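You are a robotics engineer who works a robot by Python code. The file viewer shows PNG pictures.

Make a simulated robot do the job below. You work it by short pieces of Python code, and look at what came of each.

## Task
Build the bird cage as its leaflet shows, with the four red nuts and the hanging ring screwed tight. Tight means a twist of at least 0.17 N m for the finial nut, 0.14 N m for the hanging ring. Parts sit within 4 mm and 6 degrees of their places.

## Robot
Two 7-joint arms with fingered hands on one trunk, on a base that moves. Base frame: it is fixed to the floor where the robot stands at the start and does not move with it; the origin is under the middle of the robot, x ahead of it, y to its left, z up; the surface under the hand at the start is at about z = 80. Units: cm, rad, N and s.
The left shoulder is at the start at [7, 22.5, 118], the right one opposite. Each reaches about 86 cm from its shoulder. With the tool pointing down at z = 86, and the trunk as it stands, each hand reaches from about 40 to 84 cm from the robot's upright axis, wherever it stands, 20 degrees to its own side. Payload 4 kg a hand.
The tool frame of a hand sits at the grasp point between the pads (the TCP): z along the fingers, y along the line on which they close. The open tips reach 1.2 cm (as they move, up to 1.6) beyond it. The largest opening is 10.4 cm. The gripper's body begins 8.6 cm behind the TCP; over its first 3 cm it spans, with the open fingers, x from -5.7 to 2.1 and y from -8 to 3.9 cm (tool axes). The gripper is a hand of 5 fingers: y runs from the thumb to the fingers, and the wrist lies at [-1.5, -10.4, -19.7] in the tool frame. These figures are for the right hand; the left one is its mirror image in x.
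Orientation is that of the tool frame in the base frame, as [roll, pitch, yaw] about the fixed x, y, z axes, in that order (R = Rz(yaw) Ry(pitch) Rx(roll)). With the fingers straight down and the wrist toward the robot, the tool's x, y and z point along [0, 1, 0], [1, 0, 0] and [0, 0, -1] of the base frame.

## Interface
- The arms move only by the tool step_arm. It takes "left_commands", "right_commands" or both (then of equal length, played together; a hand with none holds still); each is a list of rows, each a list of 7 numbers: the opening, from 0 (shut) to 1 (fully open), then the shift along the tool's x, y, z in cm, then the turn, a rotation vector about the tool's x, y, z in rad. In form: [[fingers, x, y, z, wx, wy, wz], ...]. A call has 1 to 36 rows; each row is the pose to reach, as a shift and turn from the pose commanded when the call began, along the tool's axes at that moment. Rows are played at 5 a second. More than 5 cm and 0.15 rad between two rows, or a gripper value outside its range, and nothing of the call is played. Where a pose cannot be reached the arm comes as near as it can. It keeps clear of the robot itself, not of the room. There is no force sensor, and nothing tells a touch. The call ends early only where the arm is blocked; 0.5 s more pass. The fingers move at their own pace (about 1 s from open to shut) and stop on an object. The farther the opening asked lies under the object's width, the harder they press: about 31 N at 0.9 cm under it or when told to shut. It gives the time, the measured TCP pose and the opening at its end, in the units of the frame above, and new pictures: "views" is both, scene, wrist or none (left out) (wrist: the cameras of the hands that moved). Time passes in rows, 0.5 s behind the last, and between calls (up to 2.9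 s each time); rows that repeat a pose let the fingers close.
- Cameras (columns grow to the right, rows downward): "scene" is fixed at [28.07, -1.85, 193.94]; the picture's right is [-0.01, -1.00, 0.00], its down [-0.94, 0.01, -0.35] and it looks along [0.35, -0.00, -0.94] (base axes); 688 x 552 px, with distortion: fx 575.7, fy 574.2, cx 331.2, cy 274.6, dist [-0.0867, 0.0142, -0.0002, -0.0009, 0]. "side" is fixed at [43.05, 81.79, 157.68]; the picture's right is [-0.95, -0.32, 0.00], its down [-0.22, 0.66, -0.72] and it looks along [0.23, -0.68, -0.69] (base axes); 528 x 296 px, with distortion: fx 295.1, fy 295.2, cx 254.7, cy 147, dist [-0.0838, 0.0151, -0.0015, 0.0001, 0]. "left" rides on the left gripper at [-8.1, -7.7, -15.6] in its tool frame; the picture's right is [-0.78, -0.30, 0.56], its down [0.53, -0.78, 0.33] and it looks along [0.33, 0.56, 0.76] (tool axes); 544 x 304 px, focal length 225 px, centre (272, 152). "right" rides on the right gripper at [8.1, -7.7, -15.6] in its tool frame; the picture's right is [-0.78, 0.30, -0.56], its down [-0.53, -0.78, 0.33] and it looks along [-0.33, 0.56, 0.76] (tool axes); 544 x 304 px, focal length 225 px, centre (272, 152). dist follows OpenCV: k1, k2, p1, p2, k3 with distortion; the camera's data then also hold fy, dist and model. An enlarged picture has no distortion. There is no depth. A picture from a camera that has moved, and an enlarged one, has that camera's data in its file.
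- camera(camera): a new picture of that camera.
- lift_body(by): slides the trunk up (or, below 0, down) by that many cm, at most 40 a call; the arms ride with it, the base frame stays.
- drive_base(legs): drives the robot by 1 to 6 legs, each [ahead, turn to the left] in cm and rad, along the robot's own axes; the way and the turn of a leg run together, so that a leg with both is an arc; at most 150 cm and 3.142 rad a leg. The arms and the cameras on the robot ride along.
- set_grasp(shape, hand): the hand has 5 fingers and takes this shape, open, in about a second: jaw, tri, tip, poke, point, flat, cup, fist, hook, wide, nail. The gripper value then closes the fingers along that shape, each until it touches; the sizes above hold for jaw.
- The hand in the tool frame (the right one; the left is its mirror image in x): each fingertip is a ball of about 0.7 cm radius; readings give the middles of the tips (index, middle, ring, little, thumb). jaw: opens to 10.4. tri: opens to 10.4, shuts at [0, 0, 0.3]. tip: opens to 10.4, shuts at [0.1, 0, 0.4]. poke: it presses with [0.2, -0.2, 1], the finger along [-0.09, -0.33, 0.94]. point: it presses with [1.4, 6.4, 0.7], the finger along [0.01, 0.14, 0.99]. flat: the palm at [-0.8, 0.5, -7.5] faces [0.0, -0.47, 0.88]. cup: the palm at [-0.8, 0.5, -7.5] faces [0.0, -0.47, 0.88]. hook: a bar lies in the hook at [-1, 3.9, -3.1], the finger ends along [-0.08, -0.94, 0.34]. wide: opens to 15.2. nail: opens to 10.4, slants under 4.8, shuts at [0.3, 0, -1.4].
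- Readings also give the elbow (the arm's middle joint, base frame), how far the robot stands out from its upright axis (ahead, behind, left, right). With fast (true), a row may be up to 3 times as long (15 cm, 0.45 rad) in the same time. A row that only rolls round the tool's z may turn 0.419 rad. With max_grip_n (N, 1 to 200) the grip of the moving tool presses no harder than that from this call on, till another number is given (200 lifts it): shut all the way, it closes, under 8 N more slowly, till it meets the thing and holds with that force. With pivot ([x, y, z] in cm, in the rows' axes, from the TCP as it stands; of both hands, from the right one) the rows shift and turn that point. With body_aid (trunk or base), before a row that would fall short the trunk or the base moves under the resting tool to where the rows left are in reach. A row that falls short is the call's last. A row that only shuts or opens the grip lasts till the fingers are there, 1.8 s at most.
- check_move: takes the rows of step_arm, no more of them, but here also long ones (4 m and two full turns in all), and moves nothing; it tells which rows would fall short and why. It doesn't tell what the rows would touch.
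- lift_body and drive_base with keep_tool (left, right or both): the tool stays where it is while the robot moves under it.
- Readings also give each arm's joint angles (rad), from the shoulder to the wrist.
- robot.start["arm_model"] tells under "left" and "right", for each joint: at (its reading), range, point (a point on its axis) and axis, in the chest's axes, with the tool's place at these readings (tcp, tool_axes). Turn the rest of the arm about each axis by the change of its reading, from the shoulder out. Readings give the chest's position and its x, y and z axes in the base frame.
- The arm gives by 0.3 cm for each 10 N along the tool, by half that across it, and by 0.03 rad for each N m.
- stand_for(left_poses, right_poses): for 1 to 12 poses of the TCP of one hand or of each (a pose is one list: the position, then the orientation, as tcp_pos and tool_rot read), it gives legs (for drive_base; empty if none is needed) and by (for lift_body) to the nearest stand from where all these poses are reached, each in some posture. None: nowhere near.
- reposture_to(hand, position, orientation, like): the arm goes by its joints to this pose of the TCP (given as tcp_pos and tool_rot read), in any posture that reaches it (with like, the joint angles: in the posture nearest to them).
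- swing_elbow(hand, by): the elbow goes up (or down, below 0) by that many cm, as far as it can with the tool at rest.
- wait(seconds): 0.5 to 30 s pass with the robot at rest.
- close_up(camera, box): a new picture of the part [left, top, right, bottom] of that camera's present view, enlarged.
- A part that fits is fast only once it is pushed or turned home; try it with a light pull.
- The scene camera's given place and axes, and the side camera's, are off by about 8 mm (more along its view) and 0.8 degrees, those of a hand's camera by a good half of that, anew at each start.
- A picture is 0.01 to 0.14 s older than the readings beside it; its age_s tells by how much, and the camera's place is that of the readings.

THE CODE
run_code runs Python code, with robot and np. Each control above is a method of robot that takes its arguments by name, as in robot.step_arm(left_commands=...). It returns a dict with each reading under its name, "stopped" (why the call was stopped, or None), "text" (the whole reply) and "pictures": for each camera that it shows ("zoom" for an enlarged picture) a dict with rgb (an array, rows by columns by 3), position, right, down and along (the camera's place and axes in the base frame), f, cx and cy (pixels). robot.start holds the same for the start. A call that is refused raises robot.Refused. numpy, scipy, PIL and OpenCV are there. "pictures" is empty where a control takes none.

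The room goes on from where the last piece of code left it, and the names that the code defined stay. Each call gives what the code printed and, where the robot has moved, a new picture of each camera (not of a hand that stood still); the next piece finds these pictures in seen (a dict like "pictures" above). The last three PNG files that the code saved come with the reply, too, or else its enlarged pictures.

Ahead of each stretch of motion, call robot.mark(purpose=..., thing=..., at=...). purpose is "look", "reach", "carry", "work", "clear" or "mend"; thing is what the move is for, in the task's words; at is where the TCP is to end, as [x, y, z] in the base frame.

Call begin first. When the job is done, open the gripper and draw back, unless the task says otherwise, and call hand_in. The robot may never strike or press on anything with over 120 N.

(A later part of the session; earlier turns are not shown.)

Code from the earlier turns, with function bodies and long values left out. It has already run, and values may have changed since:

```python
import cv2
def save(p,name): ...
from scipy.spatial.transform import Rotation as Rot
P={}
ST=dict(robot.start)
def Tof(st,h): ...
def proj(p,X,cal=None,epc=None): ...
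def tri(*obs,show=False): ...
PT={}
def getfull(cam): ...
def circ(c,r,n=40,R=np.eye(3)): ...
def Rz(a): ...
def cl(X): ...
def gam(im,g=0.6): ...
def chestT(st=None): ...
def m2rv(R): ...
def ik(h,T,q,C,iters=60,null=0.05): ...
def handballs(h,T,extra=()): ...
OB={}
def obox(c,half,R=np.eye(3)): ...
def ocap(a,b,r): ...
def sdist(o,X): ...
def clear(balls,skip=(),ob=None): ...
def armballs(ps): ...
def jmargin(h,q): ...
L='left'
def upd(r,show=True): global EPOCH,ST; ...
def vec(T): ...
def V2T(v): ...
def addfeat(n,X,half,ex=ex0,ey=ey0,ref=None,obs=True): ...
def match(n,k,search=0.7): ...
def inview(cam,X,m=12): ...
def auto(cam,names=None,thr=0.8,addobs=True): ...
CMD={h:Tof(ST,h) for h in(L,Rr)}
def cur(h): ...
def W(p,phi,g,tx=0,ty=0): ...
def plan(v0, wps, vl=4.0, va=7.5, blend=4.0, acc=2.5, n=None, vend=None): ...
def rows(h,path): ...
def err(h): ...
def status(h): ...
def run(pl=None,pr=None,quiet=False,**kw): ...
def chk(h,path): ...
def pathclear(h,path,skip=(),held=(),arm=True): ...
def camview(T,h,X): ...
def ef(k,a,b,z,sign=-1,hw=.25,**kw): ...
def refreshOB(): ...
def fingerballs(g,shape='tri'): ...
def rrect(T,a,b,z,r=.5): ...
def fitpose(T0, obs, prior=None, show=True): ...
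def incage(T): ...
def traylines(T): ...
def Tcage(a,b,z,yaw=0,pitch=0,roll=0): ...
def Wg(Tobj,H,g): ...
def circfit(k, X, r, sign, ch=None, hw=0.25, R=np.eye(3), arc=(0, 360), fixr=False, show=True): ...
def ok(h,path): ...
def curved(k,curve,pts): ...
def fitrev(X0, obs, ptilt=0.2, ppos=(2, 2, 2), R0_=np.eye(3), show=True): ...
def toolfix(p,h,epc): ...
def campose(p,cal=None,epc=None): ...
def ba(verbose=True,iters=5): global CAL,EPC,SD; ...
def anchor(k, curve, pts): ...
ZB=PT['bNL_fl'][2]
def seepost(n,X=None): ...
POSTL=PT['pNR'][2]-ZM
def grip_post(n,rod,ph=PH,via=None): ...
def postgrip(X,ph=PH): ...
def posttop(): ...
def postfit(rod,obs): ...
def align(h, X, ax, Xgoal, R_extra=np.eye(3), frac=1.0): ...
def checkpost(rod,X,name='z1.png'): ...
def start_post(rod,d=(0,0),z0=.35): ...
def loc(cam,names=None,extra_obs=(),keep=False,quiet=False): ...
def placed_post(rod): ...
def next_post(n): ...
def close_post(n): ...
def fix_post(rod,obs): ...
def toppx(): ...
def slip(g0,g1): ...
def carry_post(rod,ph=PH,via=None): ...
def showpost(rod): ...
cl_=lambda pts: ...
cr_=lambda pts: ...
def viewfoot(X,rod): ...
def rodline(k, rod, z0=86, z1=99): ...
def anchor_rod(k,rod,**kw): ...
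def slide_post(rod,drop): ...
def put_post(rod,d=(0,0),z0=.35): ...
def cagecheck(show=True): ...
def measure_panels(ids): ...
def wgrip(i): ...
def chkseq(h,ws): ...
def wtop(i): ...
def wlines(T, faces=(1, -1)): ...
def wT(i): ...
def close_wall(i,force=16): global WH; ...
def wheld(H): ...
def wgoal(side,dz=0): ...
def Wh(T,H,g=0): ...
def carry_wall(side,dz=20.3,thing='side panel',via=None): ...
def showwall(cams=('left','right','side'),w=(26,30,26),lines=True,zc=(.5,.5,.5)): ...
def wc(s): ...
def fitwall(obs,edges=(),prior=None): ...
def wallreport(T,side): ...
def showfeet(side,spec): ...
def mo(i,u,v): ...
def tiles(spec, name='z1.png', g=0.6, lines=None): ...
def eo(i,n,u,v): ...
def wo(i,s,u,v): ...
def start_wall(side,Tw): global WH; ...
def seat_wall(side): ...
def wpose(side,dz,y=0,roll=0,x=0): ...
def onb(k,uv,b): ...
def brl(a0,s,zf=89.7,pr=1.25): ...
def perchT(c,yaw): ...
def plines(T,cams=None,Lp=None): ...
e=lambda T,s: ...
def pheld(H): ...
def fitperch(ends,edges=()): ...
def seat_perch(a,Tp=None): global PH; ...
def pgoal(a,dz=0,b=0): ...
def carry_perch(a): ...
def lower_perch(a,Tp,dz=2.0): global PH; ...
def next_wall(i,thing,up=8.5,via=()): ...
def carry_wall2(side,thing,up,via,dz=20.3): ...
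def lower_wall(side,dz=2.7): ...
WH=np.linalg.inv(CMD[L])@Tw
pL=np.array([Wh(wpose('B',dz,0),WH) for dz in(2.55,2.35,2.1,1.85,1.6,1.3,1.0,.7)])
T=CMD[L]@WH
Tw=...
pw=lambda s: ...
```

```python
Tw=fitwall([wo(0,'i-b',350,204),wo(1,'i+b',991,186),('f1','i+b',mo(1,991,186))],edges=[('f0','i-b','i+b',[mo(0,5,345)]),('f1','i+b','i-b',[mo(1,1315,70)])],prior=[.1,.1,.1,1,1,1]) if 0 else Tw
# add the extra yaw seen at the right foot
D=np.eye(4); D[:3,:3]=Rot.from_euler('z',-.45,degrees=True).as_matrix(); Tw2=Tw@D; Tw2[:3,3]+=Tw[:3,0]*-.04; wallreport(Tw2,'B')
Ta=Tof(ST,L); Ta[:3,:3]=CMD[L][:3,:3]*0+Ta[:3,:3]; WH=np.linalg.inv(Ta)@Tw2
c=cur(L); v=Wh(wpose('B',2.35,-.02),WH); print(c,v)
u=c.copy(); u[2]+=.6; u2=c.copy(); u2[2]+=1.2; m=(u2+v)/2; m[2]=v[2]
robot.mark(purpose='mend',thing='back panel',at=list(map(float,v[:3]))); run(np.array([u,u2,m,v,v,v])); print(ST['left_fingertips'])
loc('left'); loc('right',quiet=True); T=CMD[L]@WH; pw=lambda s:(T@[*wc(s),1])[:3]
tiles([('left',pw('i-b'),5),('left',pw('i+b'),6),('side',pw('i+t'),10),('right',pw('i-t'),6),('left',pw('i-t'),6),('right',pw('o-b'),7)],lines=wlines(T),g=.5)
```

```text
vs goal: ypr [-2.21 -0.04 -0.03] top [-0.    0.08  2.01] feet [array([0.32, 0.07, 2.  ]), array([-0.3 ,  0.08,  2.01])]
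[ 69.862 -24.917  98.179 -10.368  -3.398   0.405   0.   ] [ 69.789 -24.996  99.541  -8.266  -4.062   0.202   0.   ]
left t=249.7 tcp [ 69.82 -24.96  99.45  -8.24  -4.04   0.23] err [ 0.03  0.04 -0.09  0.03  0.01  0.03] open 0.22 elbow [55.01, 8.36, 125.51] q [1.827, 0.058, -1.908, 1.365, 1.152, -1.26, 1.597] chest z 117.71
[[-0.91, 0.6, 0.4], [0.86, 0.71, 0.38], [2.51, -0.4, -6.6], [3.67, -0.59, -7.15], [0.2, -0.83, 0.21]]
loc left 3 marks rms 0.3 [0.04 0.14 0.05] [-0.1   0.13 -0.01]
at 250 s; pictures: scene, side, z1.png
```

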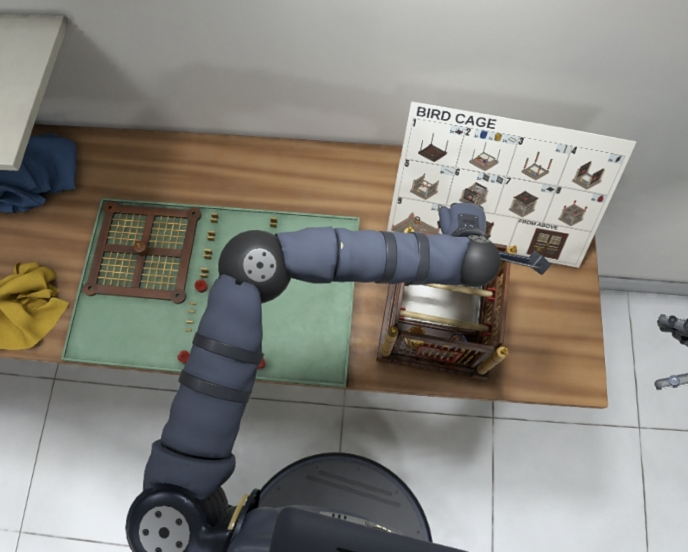

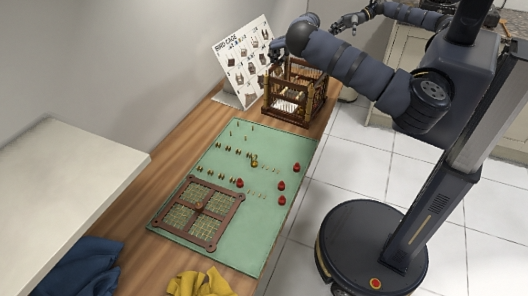

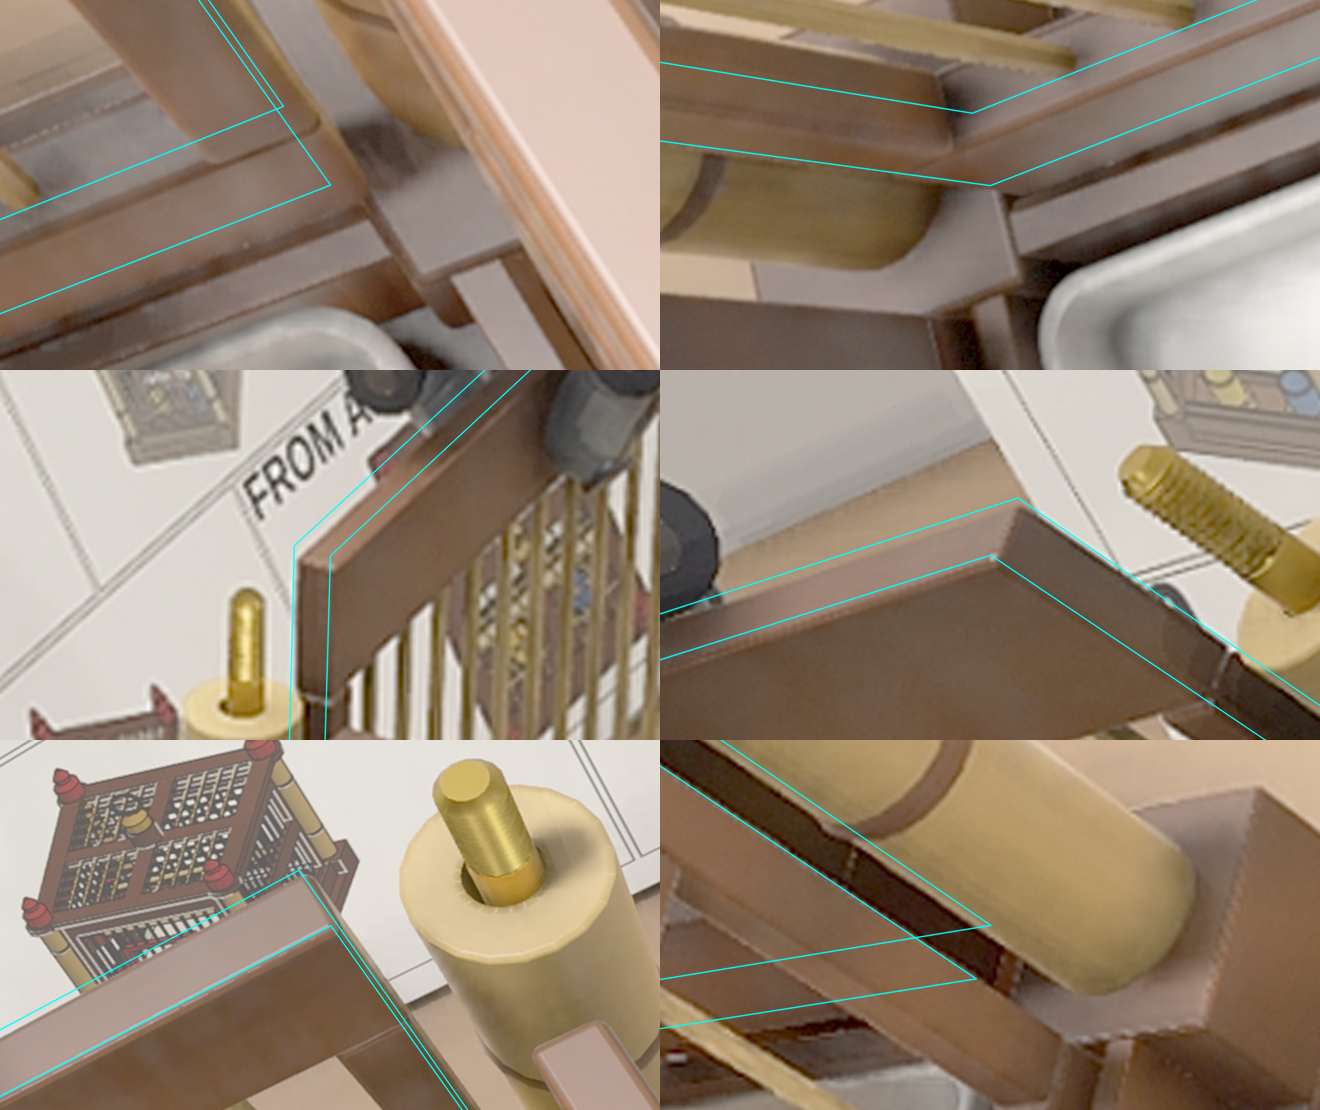

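```python
loc('left',extra_obs=[eo(0,'bFR_nl',419,277),eo(1,'bFL_nr',1020,279),eo(4,'rFR',463,780)])
Tw=fitwall([wo(0,'i-b',366,193),wo(1,'i+b',1012,198),wo(2,'i+t',329,571),wo(2,'o+t',297,560),wo(3,'i-t',996,561),wo(3,'o-t',1021,503),wo(4,'o-t',311,873),wo(4,'i-t',339,925)],edges=[('f0','i-b','i+b',[mo(0,5,335)]),('f1','i+b','i-b',[mo(1,1315,77)])]); wallreport(Tw,'B')
pw=lambda s:(Tw@[*wc(s),1])[:3]
print({s:np.round(cl(pw(s)),2) for s in ['i+b','i-b','o+b','o-b']})
tiles([('left',pw('i-b'),4.5),('left',pw('i+b'),5)],lines=wlines(Tw),g=.45)
```

```text
loc left 7 marks rms 1.2 [-0.03 -0.   -0.06] [-0.17  0.2  -0.07]
res [-1.0, 1.0, 5.0, -2.0, 3.0, -5.0, -1.0, -4.0, -1.0, 3.0, 2.0, 4.0, -5.0, -3.0, -1.0, 0.0, -1.0, -3.0] sd [0.001 0.001 0.001 0.011 0.009 0.014]
vs goal: ypr [-0.14  0.26 -0.44] top [-0.04 -0.04  2.23] feet [array([-0.1 , -0.17,  2.17]), array([-0.13, -0.17,  2.29])]
{'i+b': array([ 8.74,  7.79, 83.6 ]), 'i-b': array([ 8.7 , -8.13, 83.72]), 'o+b': array([ 9.39,  7.79, 83.6 ]), 'o-b': array([ 9.35, -8.13, 83.72])}
at 250 s; pictures: z1.png
```

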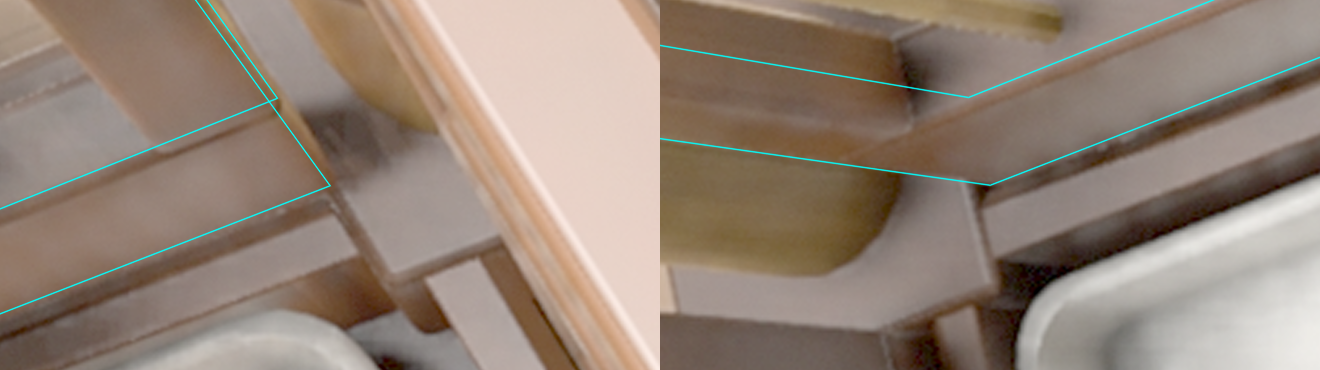

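```python
WH=np.linalg.inv(CMD[L])@Tw
pL=np.array([Wh(wpose('B',dz,y,r),WH) for dz,y,r in [(2.25,-.13,-1.0),(2.1,-.12,-1.6),(1.93,-.10,-1.7),(1.9,.02,-1.7),(1.8,.04,-1.5),(1.6,.04,-1.0),(1.35,.02,-.5)]])
run(pL); print(ST['left_fingertips']); loc('left',quiet=True); loc('right',quiet=True); T=CMD[L]@WH; pw=lambda s:(T@[*wc(s),1])[:3]
tiles([('left',pw('i-b'),5),('left',pw('i+b'),6),('side',pw('i+t'),10),('right',pw('i-t'),6)],lines=wlines(T),g=.5)
```

```text
left t=251.4 tcp [ 69.86 -24.91  98.81  -8.3   -4.1   -0.06] err [-0.01 -0.11  0.15 -0.15  0.24 -0.17] open 0.16 elbow [55.06, 8.25, 125.13] q [1.812, 0.063, -1.913, 1.372, 1.133, -1.251, 1.609] chest z 117.71
[[-0.91, 0.6, 0.4], [0.86, 0.71, 0.38], [2.51, -0.4, -6.6], [3.67, -0.59, -7.15], [0.14, -1.04, 0.2]]
at 251 s; pictures: scene, left, side, z1.png
```

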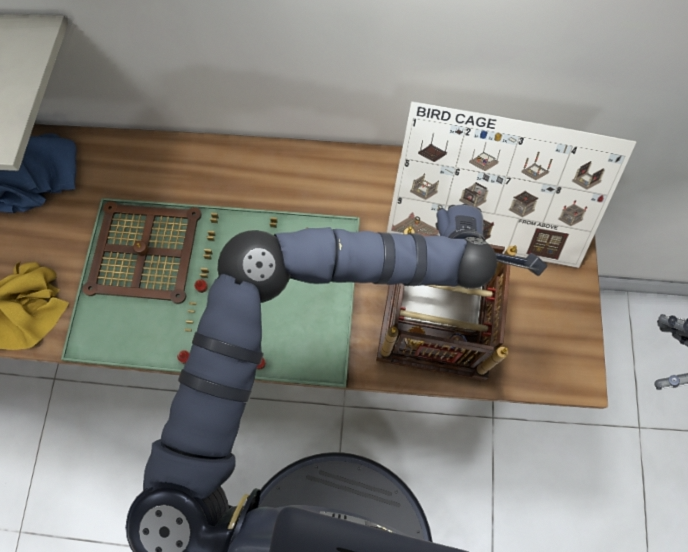

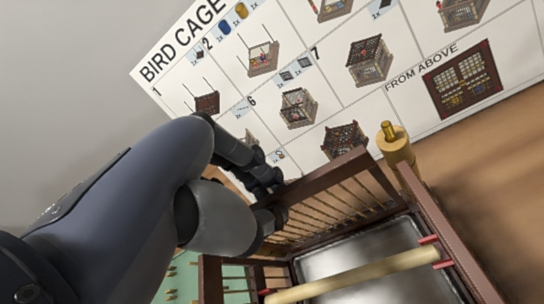

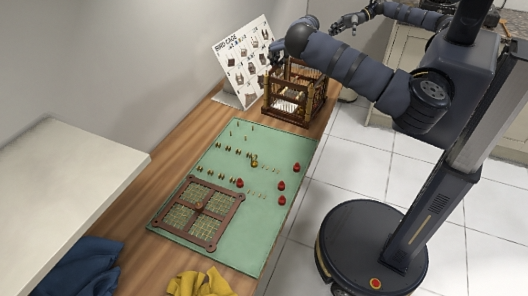

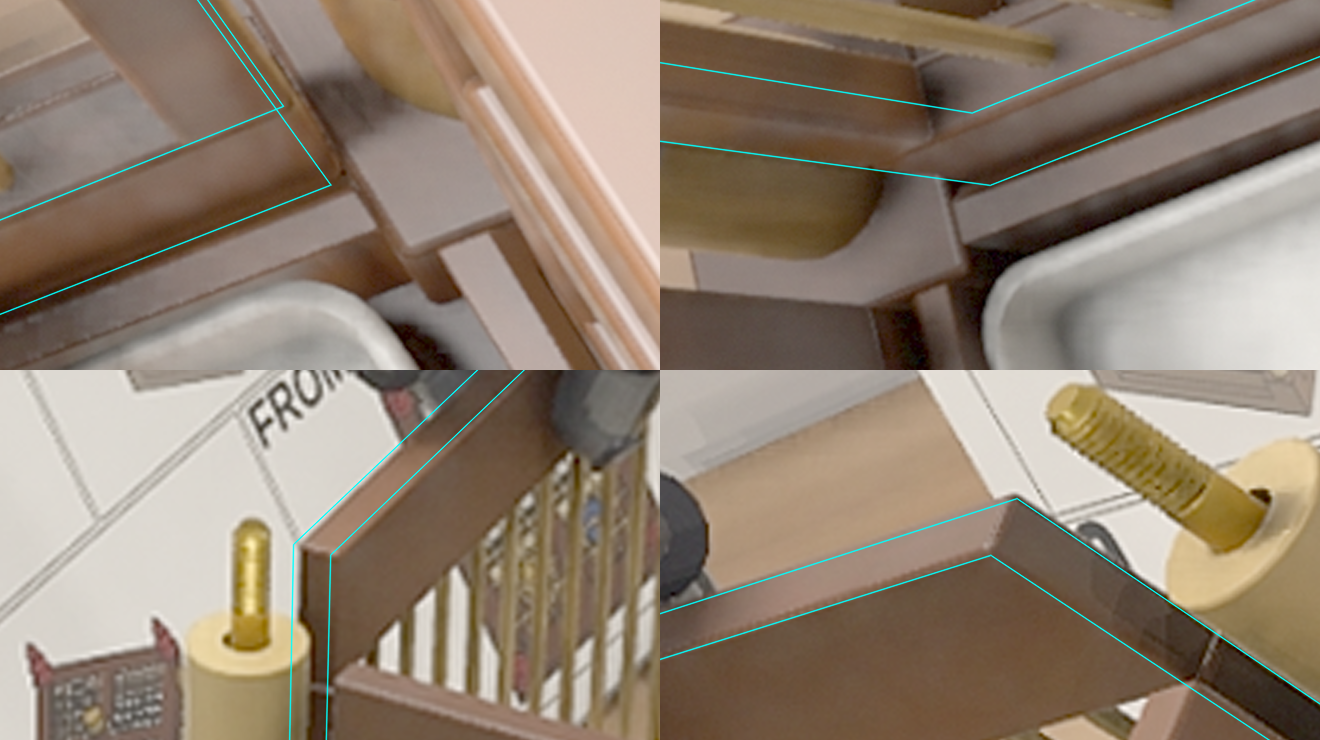

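```python
pL=np.array([Wh(wpose('B',dz,y,r),WH) for dz,y,r in [(1.15,0.01,-.3),(.9,0,-.1),(.65,0,0)]]); run(pL)
if abs(err(L)[2])<.3:
    G,pw=seat_wall('B')
    tiles([('left',pw('i-t'),7),('right',pw('i-t'),7),('side',pw('i+t'),10),('left',pw('i-b')+[0,0,1],7)],lines=wlines(G))
```

```text
left t=252.5 tcp [ 69.85 -25.07  97.87  -8.07  -4.45   0.46] err [ 0.01 -0.11 -0.09 -0.18 -0.07  0.05] open 0.16 elbow [55.13, 7.74, 124.66] q [1.798, 0.051, -1.922, 1.363, 1.117, -1.253, 1.618] chest z 117.71
left t=255.1 tcp [ 69.89 -25.03  97.32  -8.07  -4.45   0.46] err [ 0.05 -0.07  0.06 -0.18 -0.07  0.05] open 2.04 elbow [55.04, 8.04, 124.27] q [1.787, 0.049, -1.927, 1.363, 1.105, -1.248, 1.625] chest z 117.71
[[-0.92, 1.65, 0.4], [0.88, 1.72, 0.31], [2.5, -0.66, -5.76], [3.73, -0.74, -6.46], [0.05, -1.82, 0.27]]
at 255 s; pictures: scene, left, side, z1.png
```

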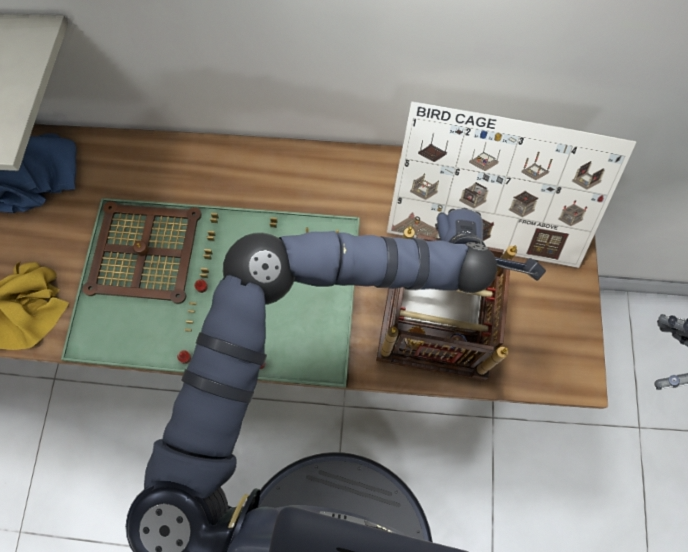

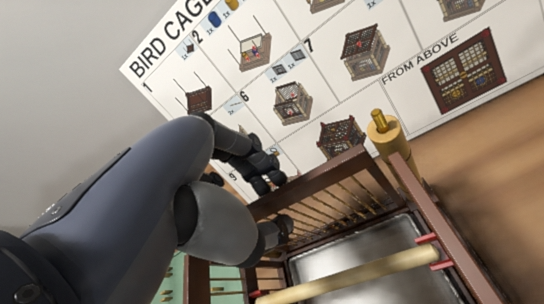

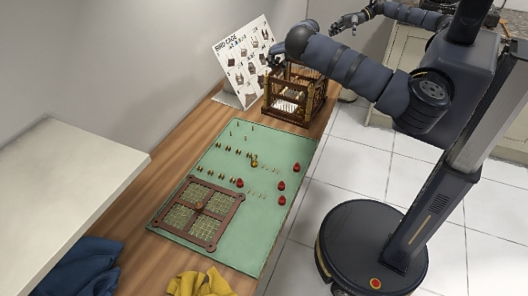

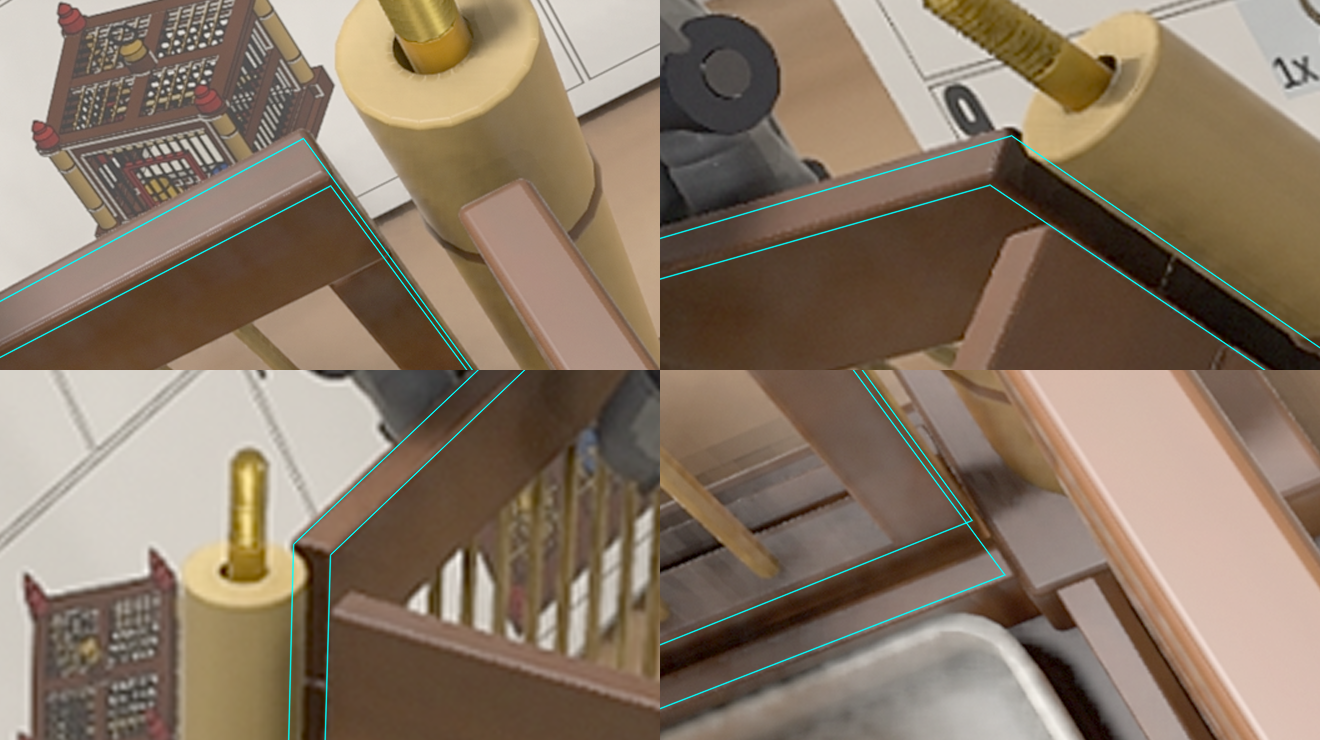

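```python
z1=robot.close_up(camera='left',box=[415,50,510,118])['pictures']['zoom']['rgb']
z2=robot.close_up(camera='scene',box=[82,198,208,308])['pictures']['zoom']['rgb']
z3=robot.close_up(camera='side',box=[145,170,250,258])['pictures']['zoom']['rgb']
z4=robot.close_up(camera='left',box=[328,22,396,86])['pictures']['zoom']['rgb']
def fit(z,w,h):
    s=min(w/z.shape[1],h/z.shape[0]); im=cv2.resize(gam(z,.7),None,fx=s,fy=s,interpolation=cv2.INTER_CUBIC); o=np.zeros((h,w,3),np.uint8); o[:im.shape[0],:im.shape[1]]=im[:h,:w]; return o
save(np.vstack([np.hstack([fit(z1,700,560),fit(z2,660,560)]),np.hstack([fit(z4,700,560),fit(z3,660,560)])]),'z1.png')
print({k:PT[k].round(2) for k in ['stud','hFL','hFR','hNL','hNR']})
```

```text
{'stud': array([76.28, 39.16, 84.75]), 'hFL': array([86.65, 47.69, 81.59]), 'hFR': array([84.81, 28.77, 81.59]), 'hNL': array([67.75, 49.55, 81.6 ]), 'hNR': array([65.89, 30.65, 81.59])}
at 255 s; pictures: z1.png
```

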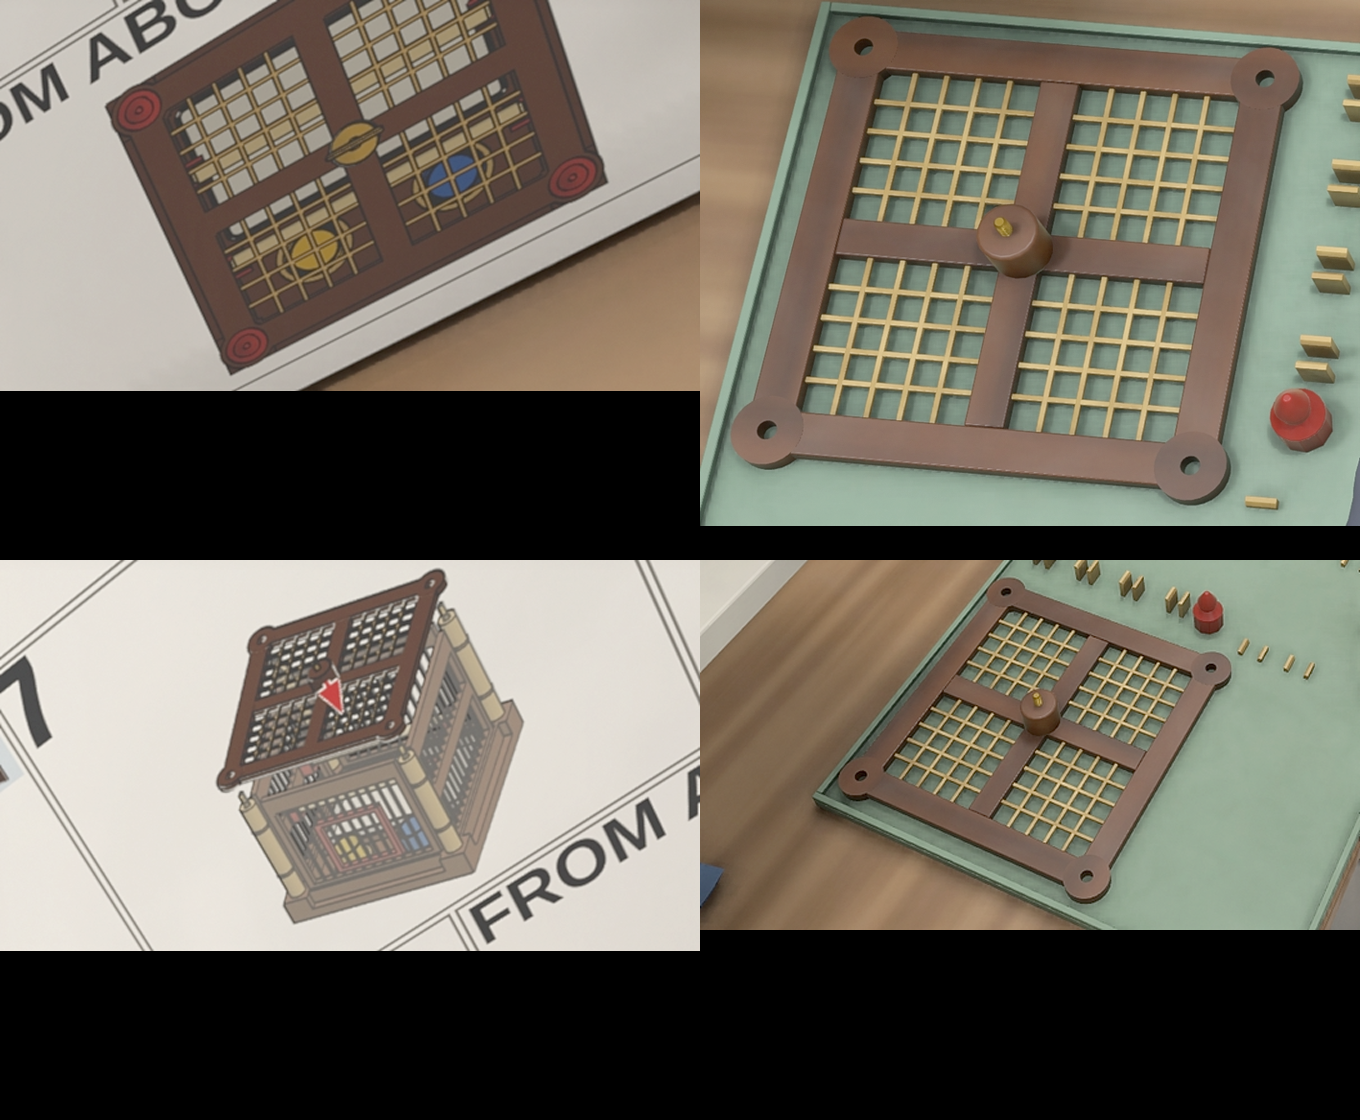

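```python
P['sc']=getfull('scene'); P['sd']=getfull('side')
for a,b in(((20,165),(150,153)),((66,15),(50,117))):
    print(tri(('sc',*a),('sd',*b),show=True).round(1))
RC=(PT['hFL']+PT['hFR']+PT['hNL']+PT['hNR'])/4; print(RC)
ln=[circ([*RC[:2],z],1.37,40) for z in(81.6,83.6)]+[circ([*RC[:2],z],.29,20) for z in(83.6,84.75)]
tiles([('scene',RC+[0,0,1.5],8),('side',RC+[0,0,1.5],8)],lines=ln)
c=cur(L); u=c.copy(); u[2]+=7; u[6]=.26; gK=np.array([*RC[:2],83.0])
pL=plan(c,[u,W([71,-5,105],-7,.35),W(gK+[-1,-4,13],-5.5,.42),W(gK+[0,0,7],-5.5,.42),W(gK+[0,0,3.6],-5.5,.42)],blend=[2.5,10,6,3]); pathclear(L,pL[2:],skip=['table']); print(ok(L,pL))
q=np.array(ST['left_joint angles'])
for v in pL: q,er,ps=ik(L,V2T(v),q,chestT())
print(q.round(2),ps.round(1))
```

```text
miss [0.129, 0.129]
[ 77.4  49.2 115.3]
  miss [0.175, 0.175]
[108.7  46.7 115.7]
[76.274 39.165 81.595]
rows 20 hand (3.2, 'rodFL', 32, 2) arm (19.7, 'rodNL', 1, 0) held (99,)
True
[ 1.28  1.52 -1.62  1.5   1.38 -0.61  0.31] [[ 22.1  11.  117.7]
 [ 24.2  17.6 117.7]
 [ 27.6  26.9 117.6]
 [ 37.4  47.9 116.6]
 [ 46.9  47.2 113.3]
 [ 66.   41.7 106.3]
 [ 69.3  41.3 101.9]]
at 255 s; pictures: scene, side, z1.png
```

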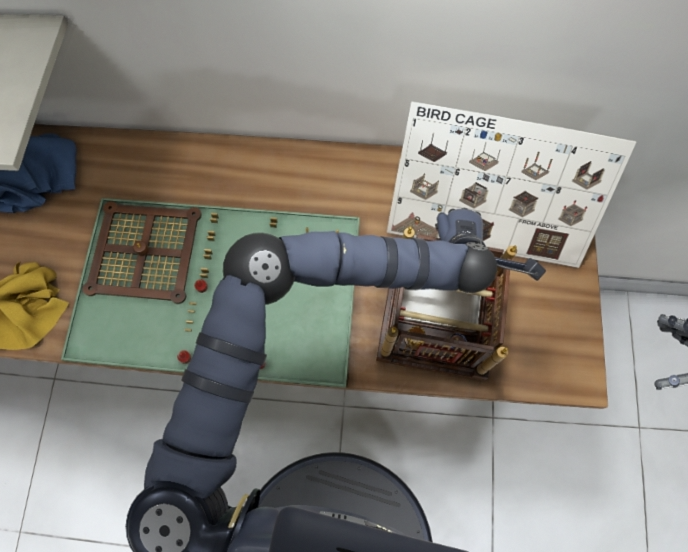

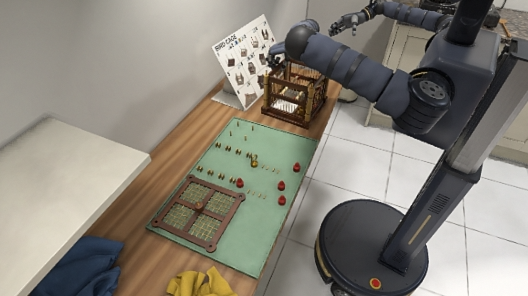

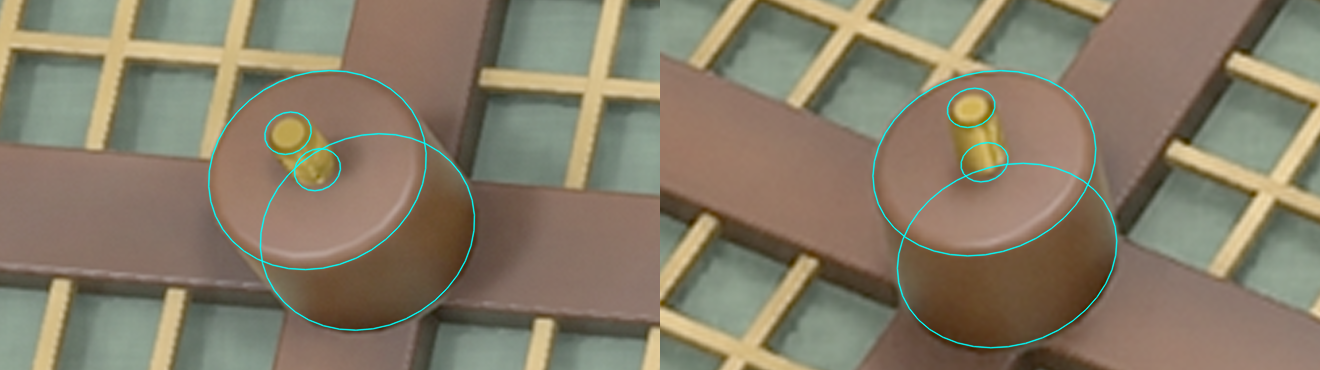

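```python
OB['shelf']=obox(np.array([95.,78,113.5]),[17.5,30,2],Rz(np.radians(-4.6)))
pathclear(L,pL[8:],skip=['table'])
robot.mark(purpose='reach',thing='roof',at=list(map(float,gK))); run(pL)
TR=np.eye(4); TR[:3,:3]=Rz(np.arctan2(*((PT['hFL']+PT['hFR']-PT['hNL']-PT['hNR'])[[1,0]]))); TR[:3,3]=RC   # roof frame: top face centre
HOL={'FL':(1,1),'FR':(1,-1),'NL':(-1,1),'NR':(-1,-1)}
rh=lambda T,n,z=0:(T@[HOL[n][0]*9.5,HOL[n][1]*9.5,z,1])[:3]
def rlines(T): return [circ(rh(T,n),r,30,T[:3,:3]) for n in HOL for r in(.4375,1.6)]+[circ((T@[0,0,2.03,1])[:3],1.37,30,T[:3,:3]),circ((T@[0,0,3.155,1])[:3],.21,20,T[:3,:3])]
print(np.degrees(np.arctan2(TR[1,0],TR[0,0])))
tiles([('left',RC+[0,0,2],9),('left',rh(TR,'FR'),6),('left',rh(TR,'NR'),6),('side',RC+[0,0,2],14)],lines=rlines(TR))
```

```text
rows 14 hand (8.3, 'shelf', 9, 11) arm (8.1, 'shelf', 0, 11) held (99,)
left t=259.9 tcp [76.33 39.15 86.6  -5.55  0.03 -0.23] err [ 0.06 -0.01  0.   -0.22  0.06 -0.05] open 4.16 elbow [37.74, 47.94, 117.67] q [1.738, 1.511, -2.103, 1.508, 1.398, -0.581, 0.33] chest z 117.63
-5.650234531281644
at 260 s; pictures: scene, left, side, z1.png
```

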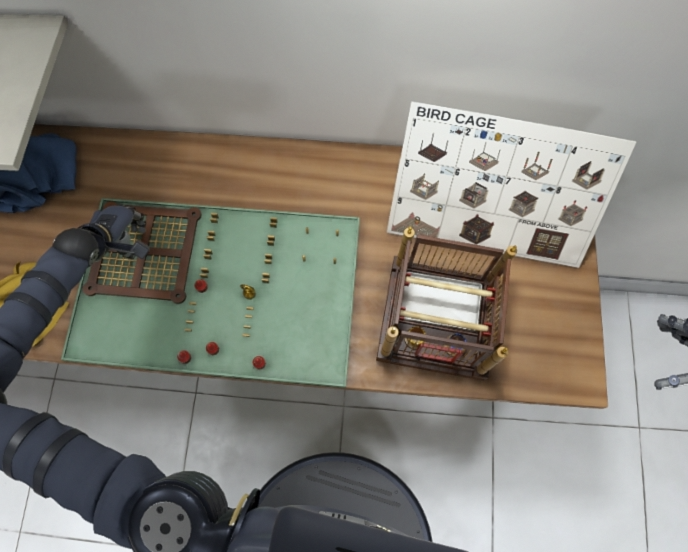

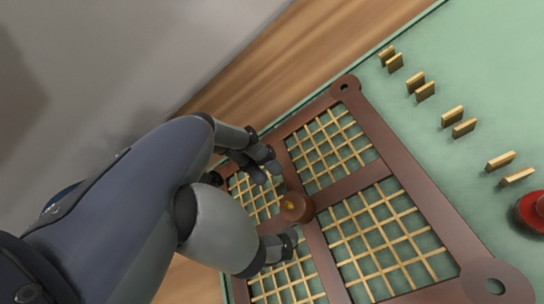

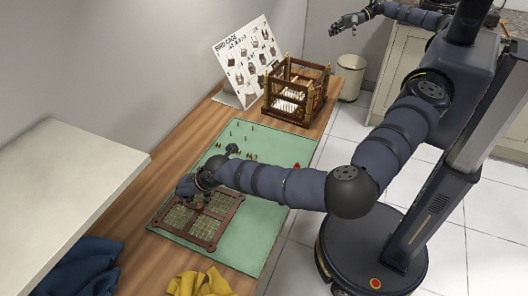

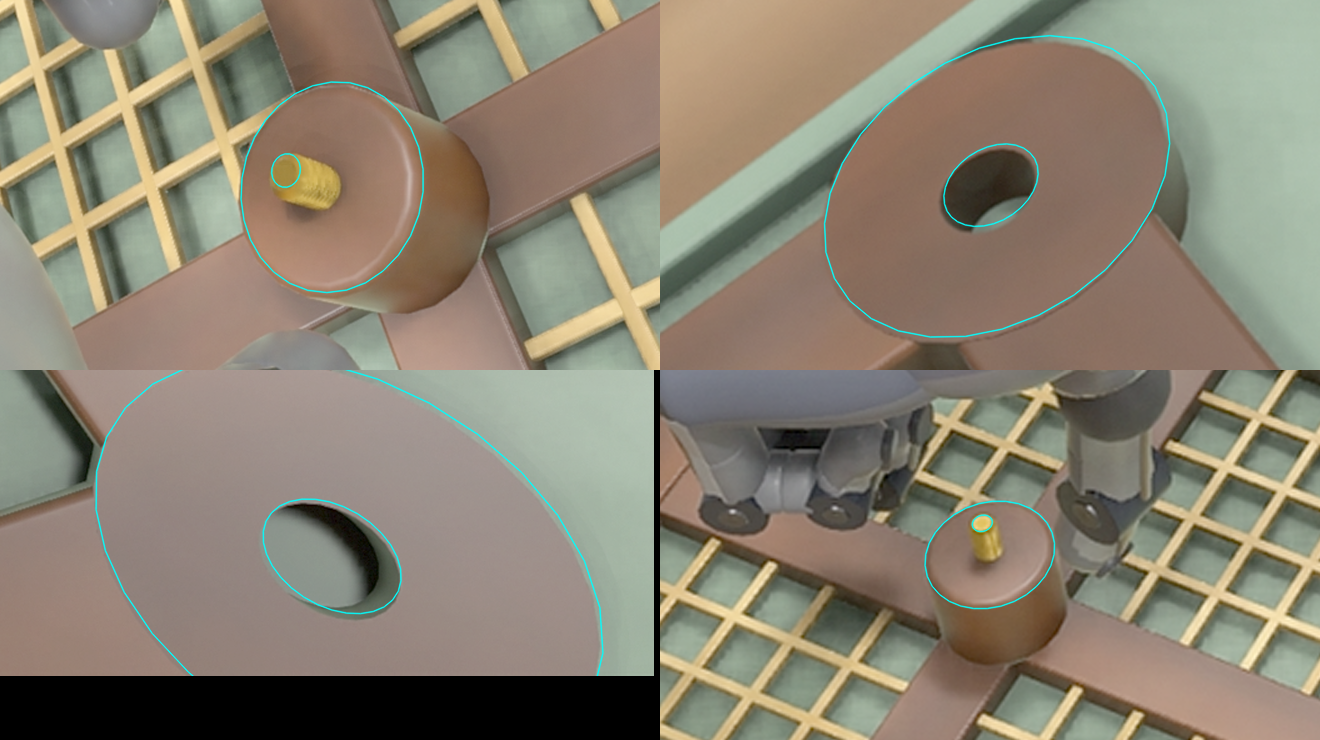

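```python
cagecheck(); loc('right',quiet=True)
ln=sum([wlines(wgoal(s)) for s in 'LRFB'],[])+[circ([*PT['r'+n][:2],ZB+POSTL],.92,30) for n in HOL]+[circ(PT['r'+n],.21,20) for n in HOL]
tiles([('scene',PT['rNL']-[0,0,1.5],7),('scene',PT['rFL']-[0,0,1.5],7),('right',PT['rNL']-[0,0,1.5],7),('right',PT['rFL']-[0,0,1.5],7),('side',PT['rNL']-[0,0,1.5],9),('side',PT['rFL']-[0,0,1.5],9)],lines=ln)
```

```text
{'rFL': ([0.0, -0.02], np.float64(0.2)), 'rFR': ([-0.02, -0.02], np.float64(0.18)), 'rNR': ([-0.0, -0.01], np.float64(0.2)), 'rNL': ([-0.01, -0.02], np.float64(0.2))}
at 260 s; pictures: z1.png
```

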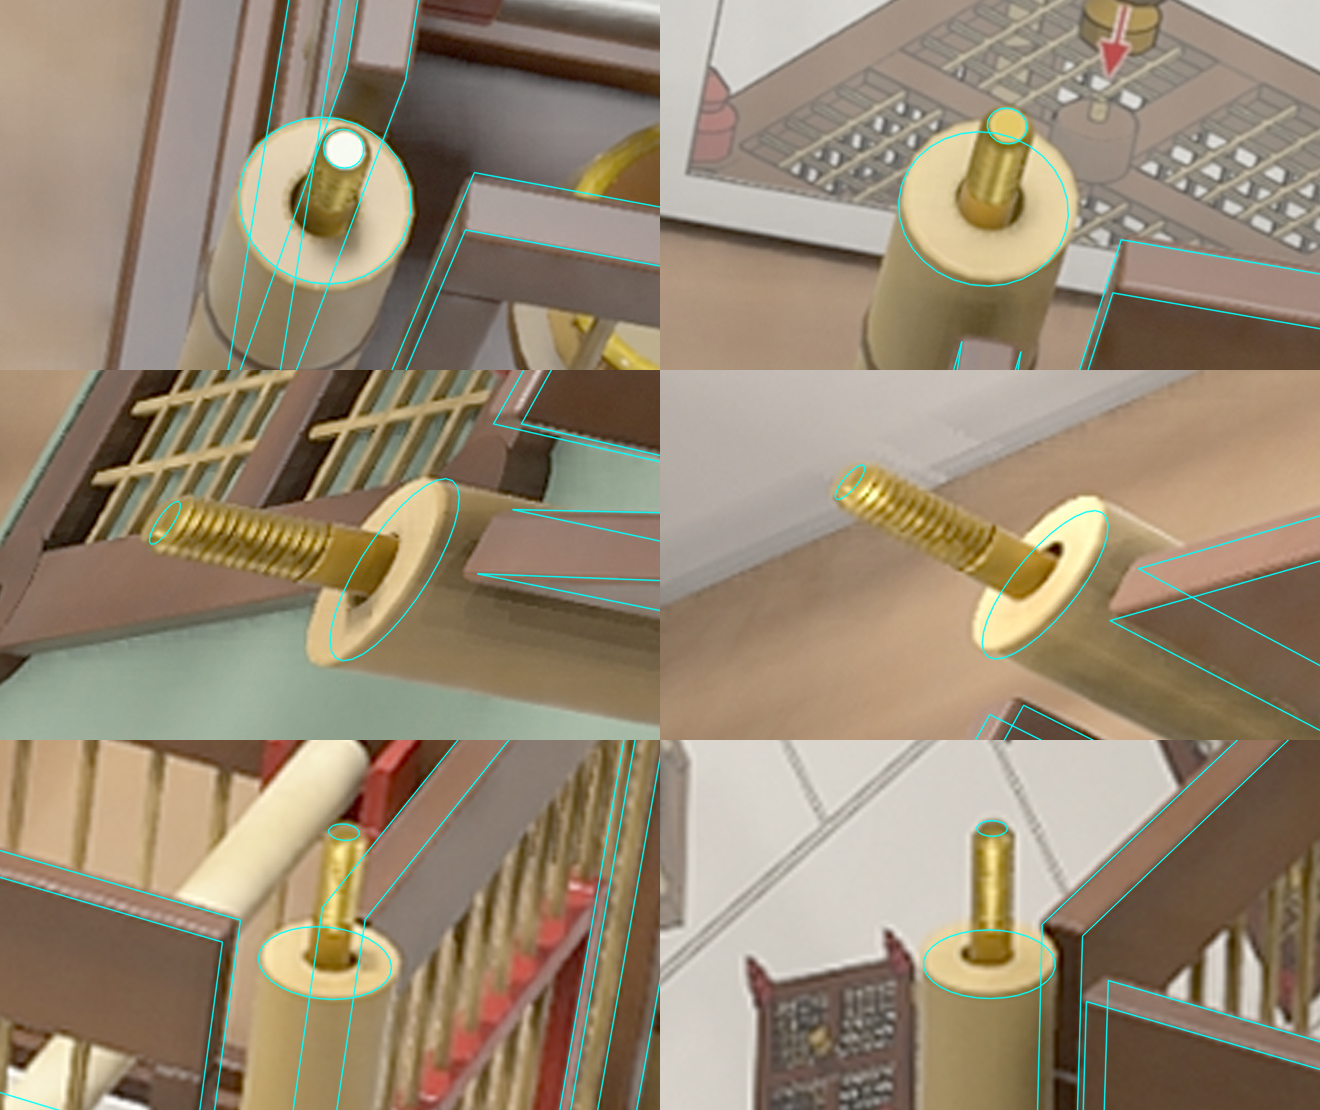

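```python
POSTL=15.19
gK=np.array([RC[0]+.03,RC[1],83.0])
pL=plan(cur(L),[W(gK,-5.5,.38)],vl=1.5); pL=np.vstack([pL,W(gK,-5.5,0)])
run(pL,max_grip_n=18); print(ST['left_fingertips']); RH=np.linalg.inv(CMD[L])@TR
def rgoal(dz=0): return Tcage(0,0,ZB+POSTL+.71+dz,0)
tiles([('left',RC+[0,0,2],9),('left',rh(TR,'FR'),6),('side',rh(TR,'NL'),8),('side',RC+[0,0,2],12)],lines=rlines(TR))
```

```text
left t=262.7 tcp [76.29 39.22 83.01 -5.66 -0.03 -0.23] err [-0.01  0.06  0.01 -0.23 -0.01 -0.16] open 1.84 elbow [38.95, 47.12, 116.95] q [1.649, 1.461, -2.138, 1.457, 1.401, -0.461, 0.363] chest z 117.63
[[-0.95, 1.58, 0.4], [0.95, 1.56, 0.34], [2.48, -0.71, -5.96], [3.66, -0.82, -6.6], [-0.06, -1.92, 0.17]]
at 263 s; pictures: scene, left, side, z1.png
```

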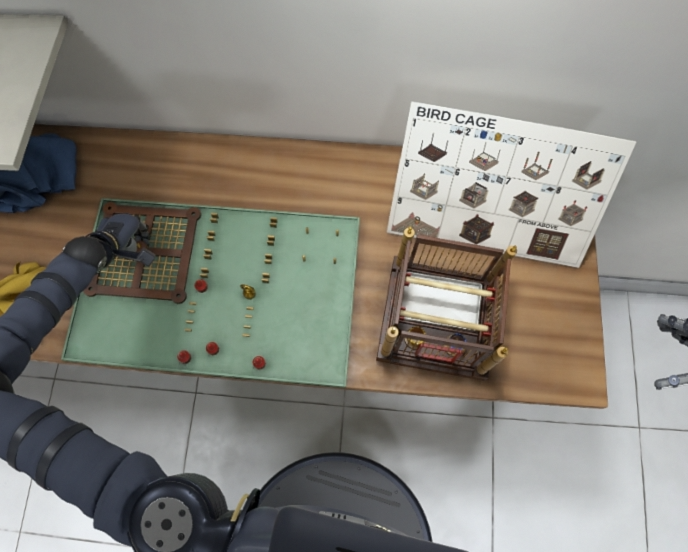

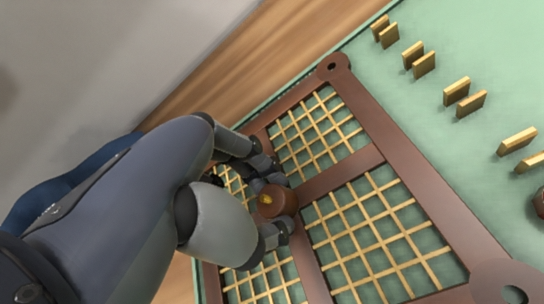

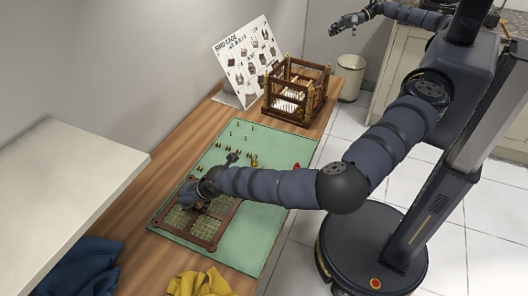

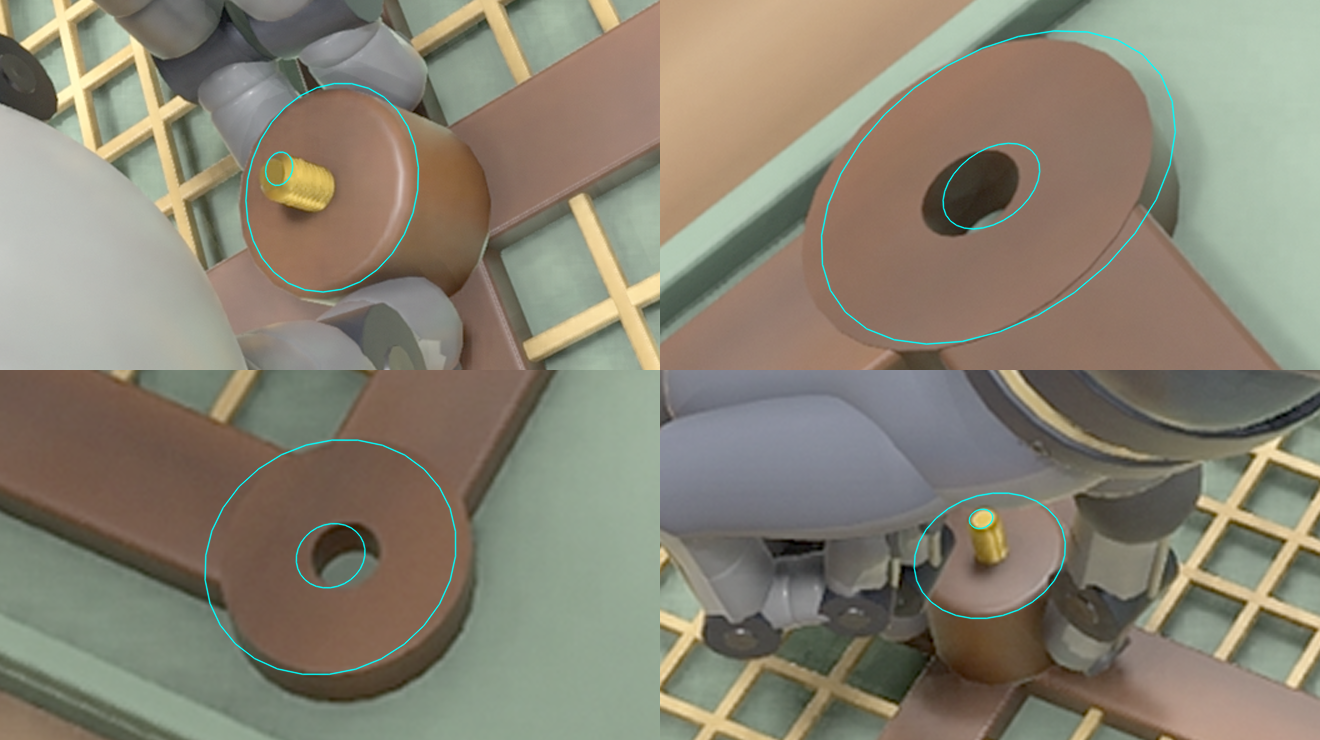

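```python
robot.mark(purpose='carry',thing='roof',at=list(map(float,Wh(rgoal(),RH)[:3])))
c=cur(L); run(np.array([c+[0,0,dz,0,0,0,0] for dz in(.4,1.2,2.4,3.8,5.2)])); print(ST['left_fingertips'])
T=CMD[L]@RH
tiles([('left',T[:3,3]+[0,0,2],9),('left',rh(T,'FR'),6),('side',rh(T,'NL'),8),('side',rh(T,'FL'),8)],lines=rlines(T))
```

```text
left t=264.2 tcp [76.34 39.22 88.24 -5.55  0.03 -0.11] err [ 0.04  0.06  0.04 -0.11  0.04 -0.05] open 1.79 elbow [37.02, 48.07, 117.3] q [1.73, 1.527, -2.039, 1.52, 1.401, -0.635, 0.311] chest z 117.63
[[-0.95, 1.58, 0.4], [0.94, 1.39, 0.32], [2.51, -0.51, -6.6], [3.66, -0.48, -7.12], [0.03, -2.0, 0.28]]
at 264 s; pictures: scene, left, side, z1.png
```

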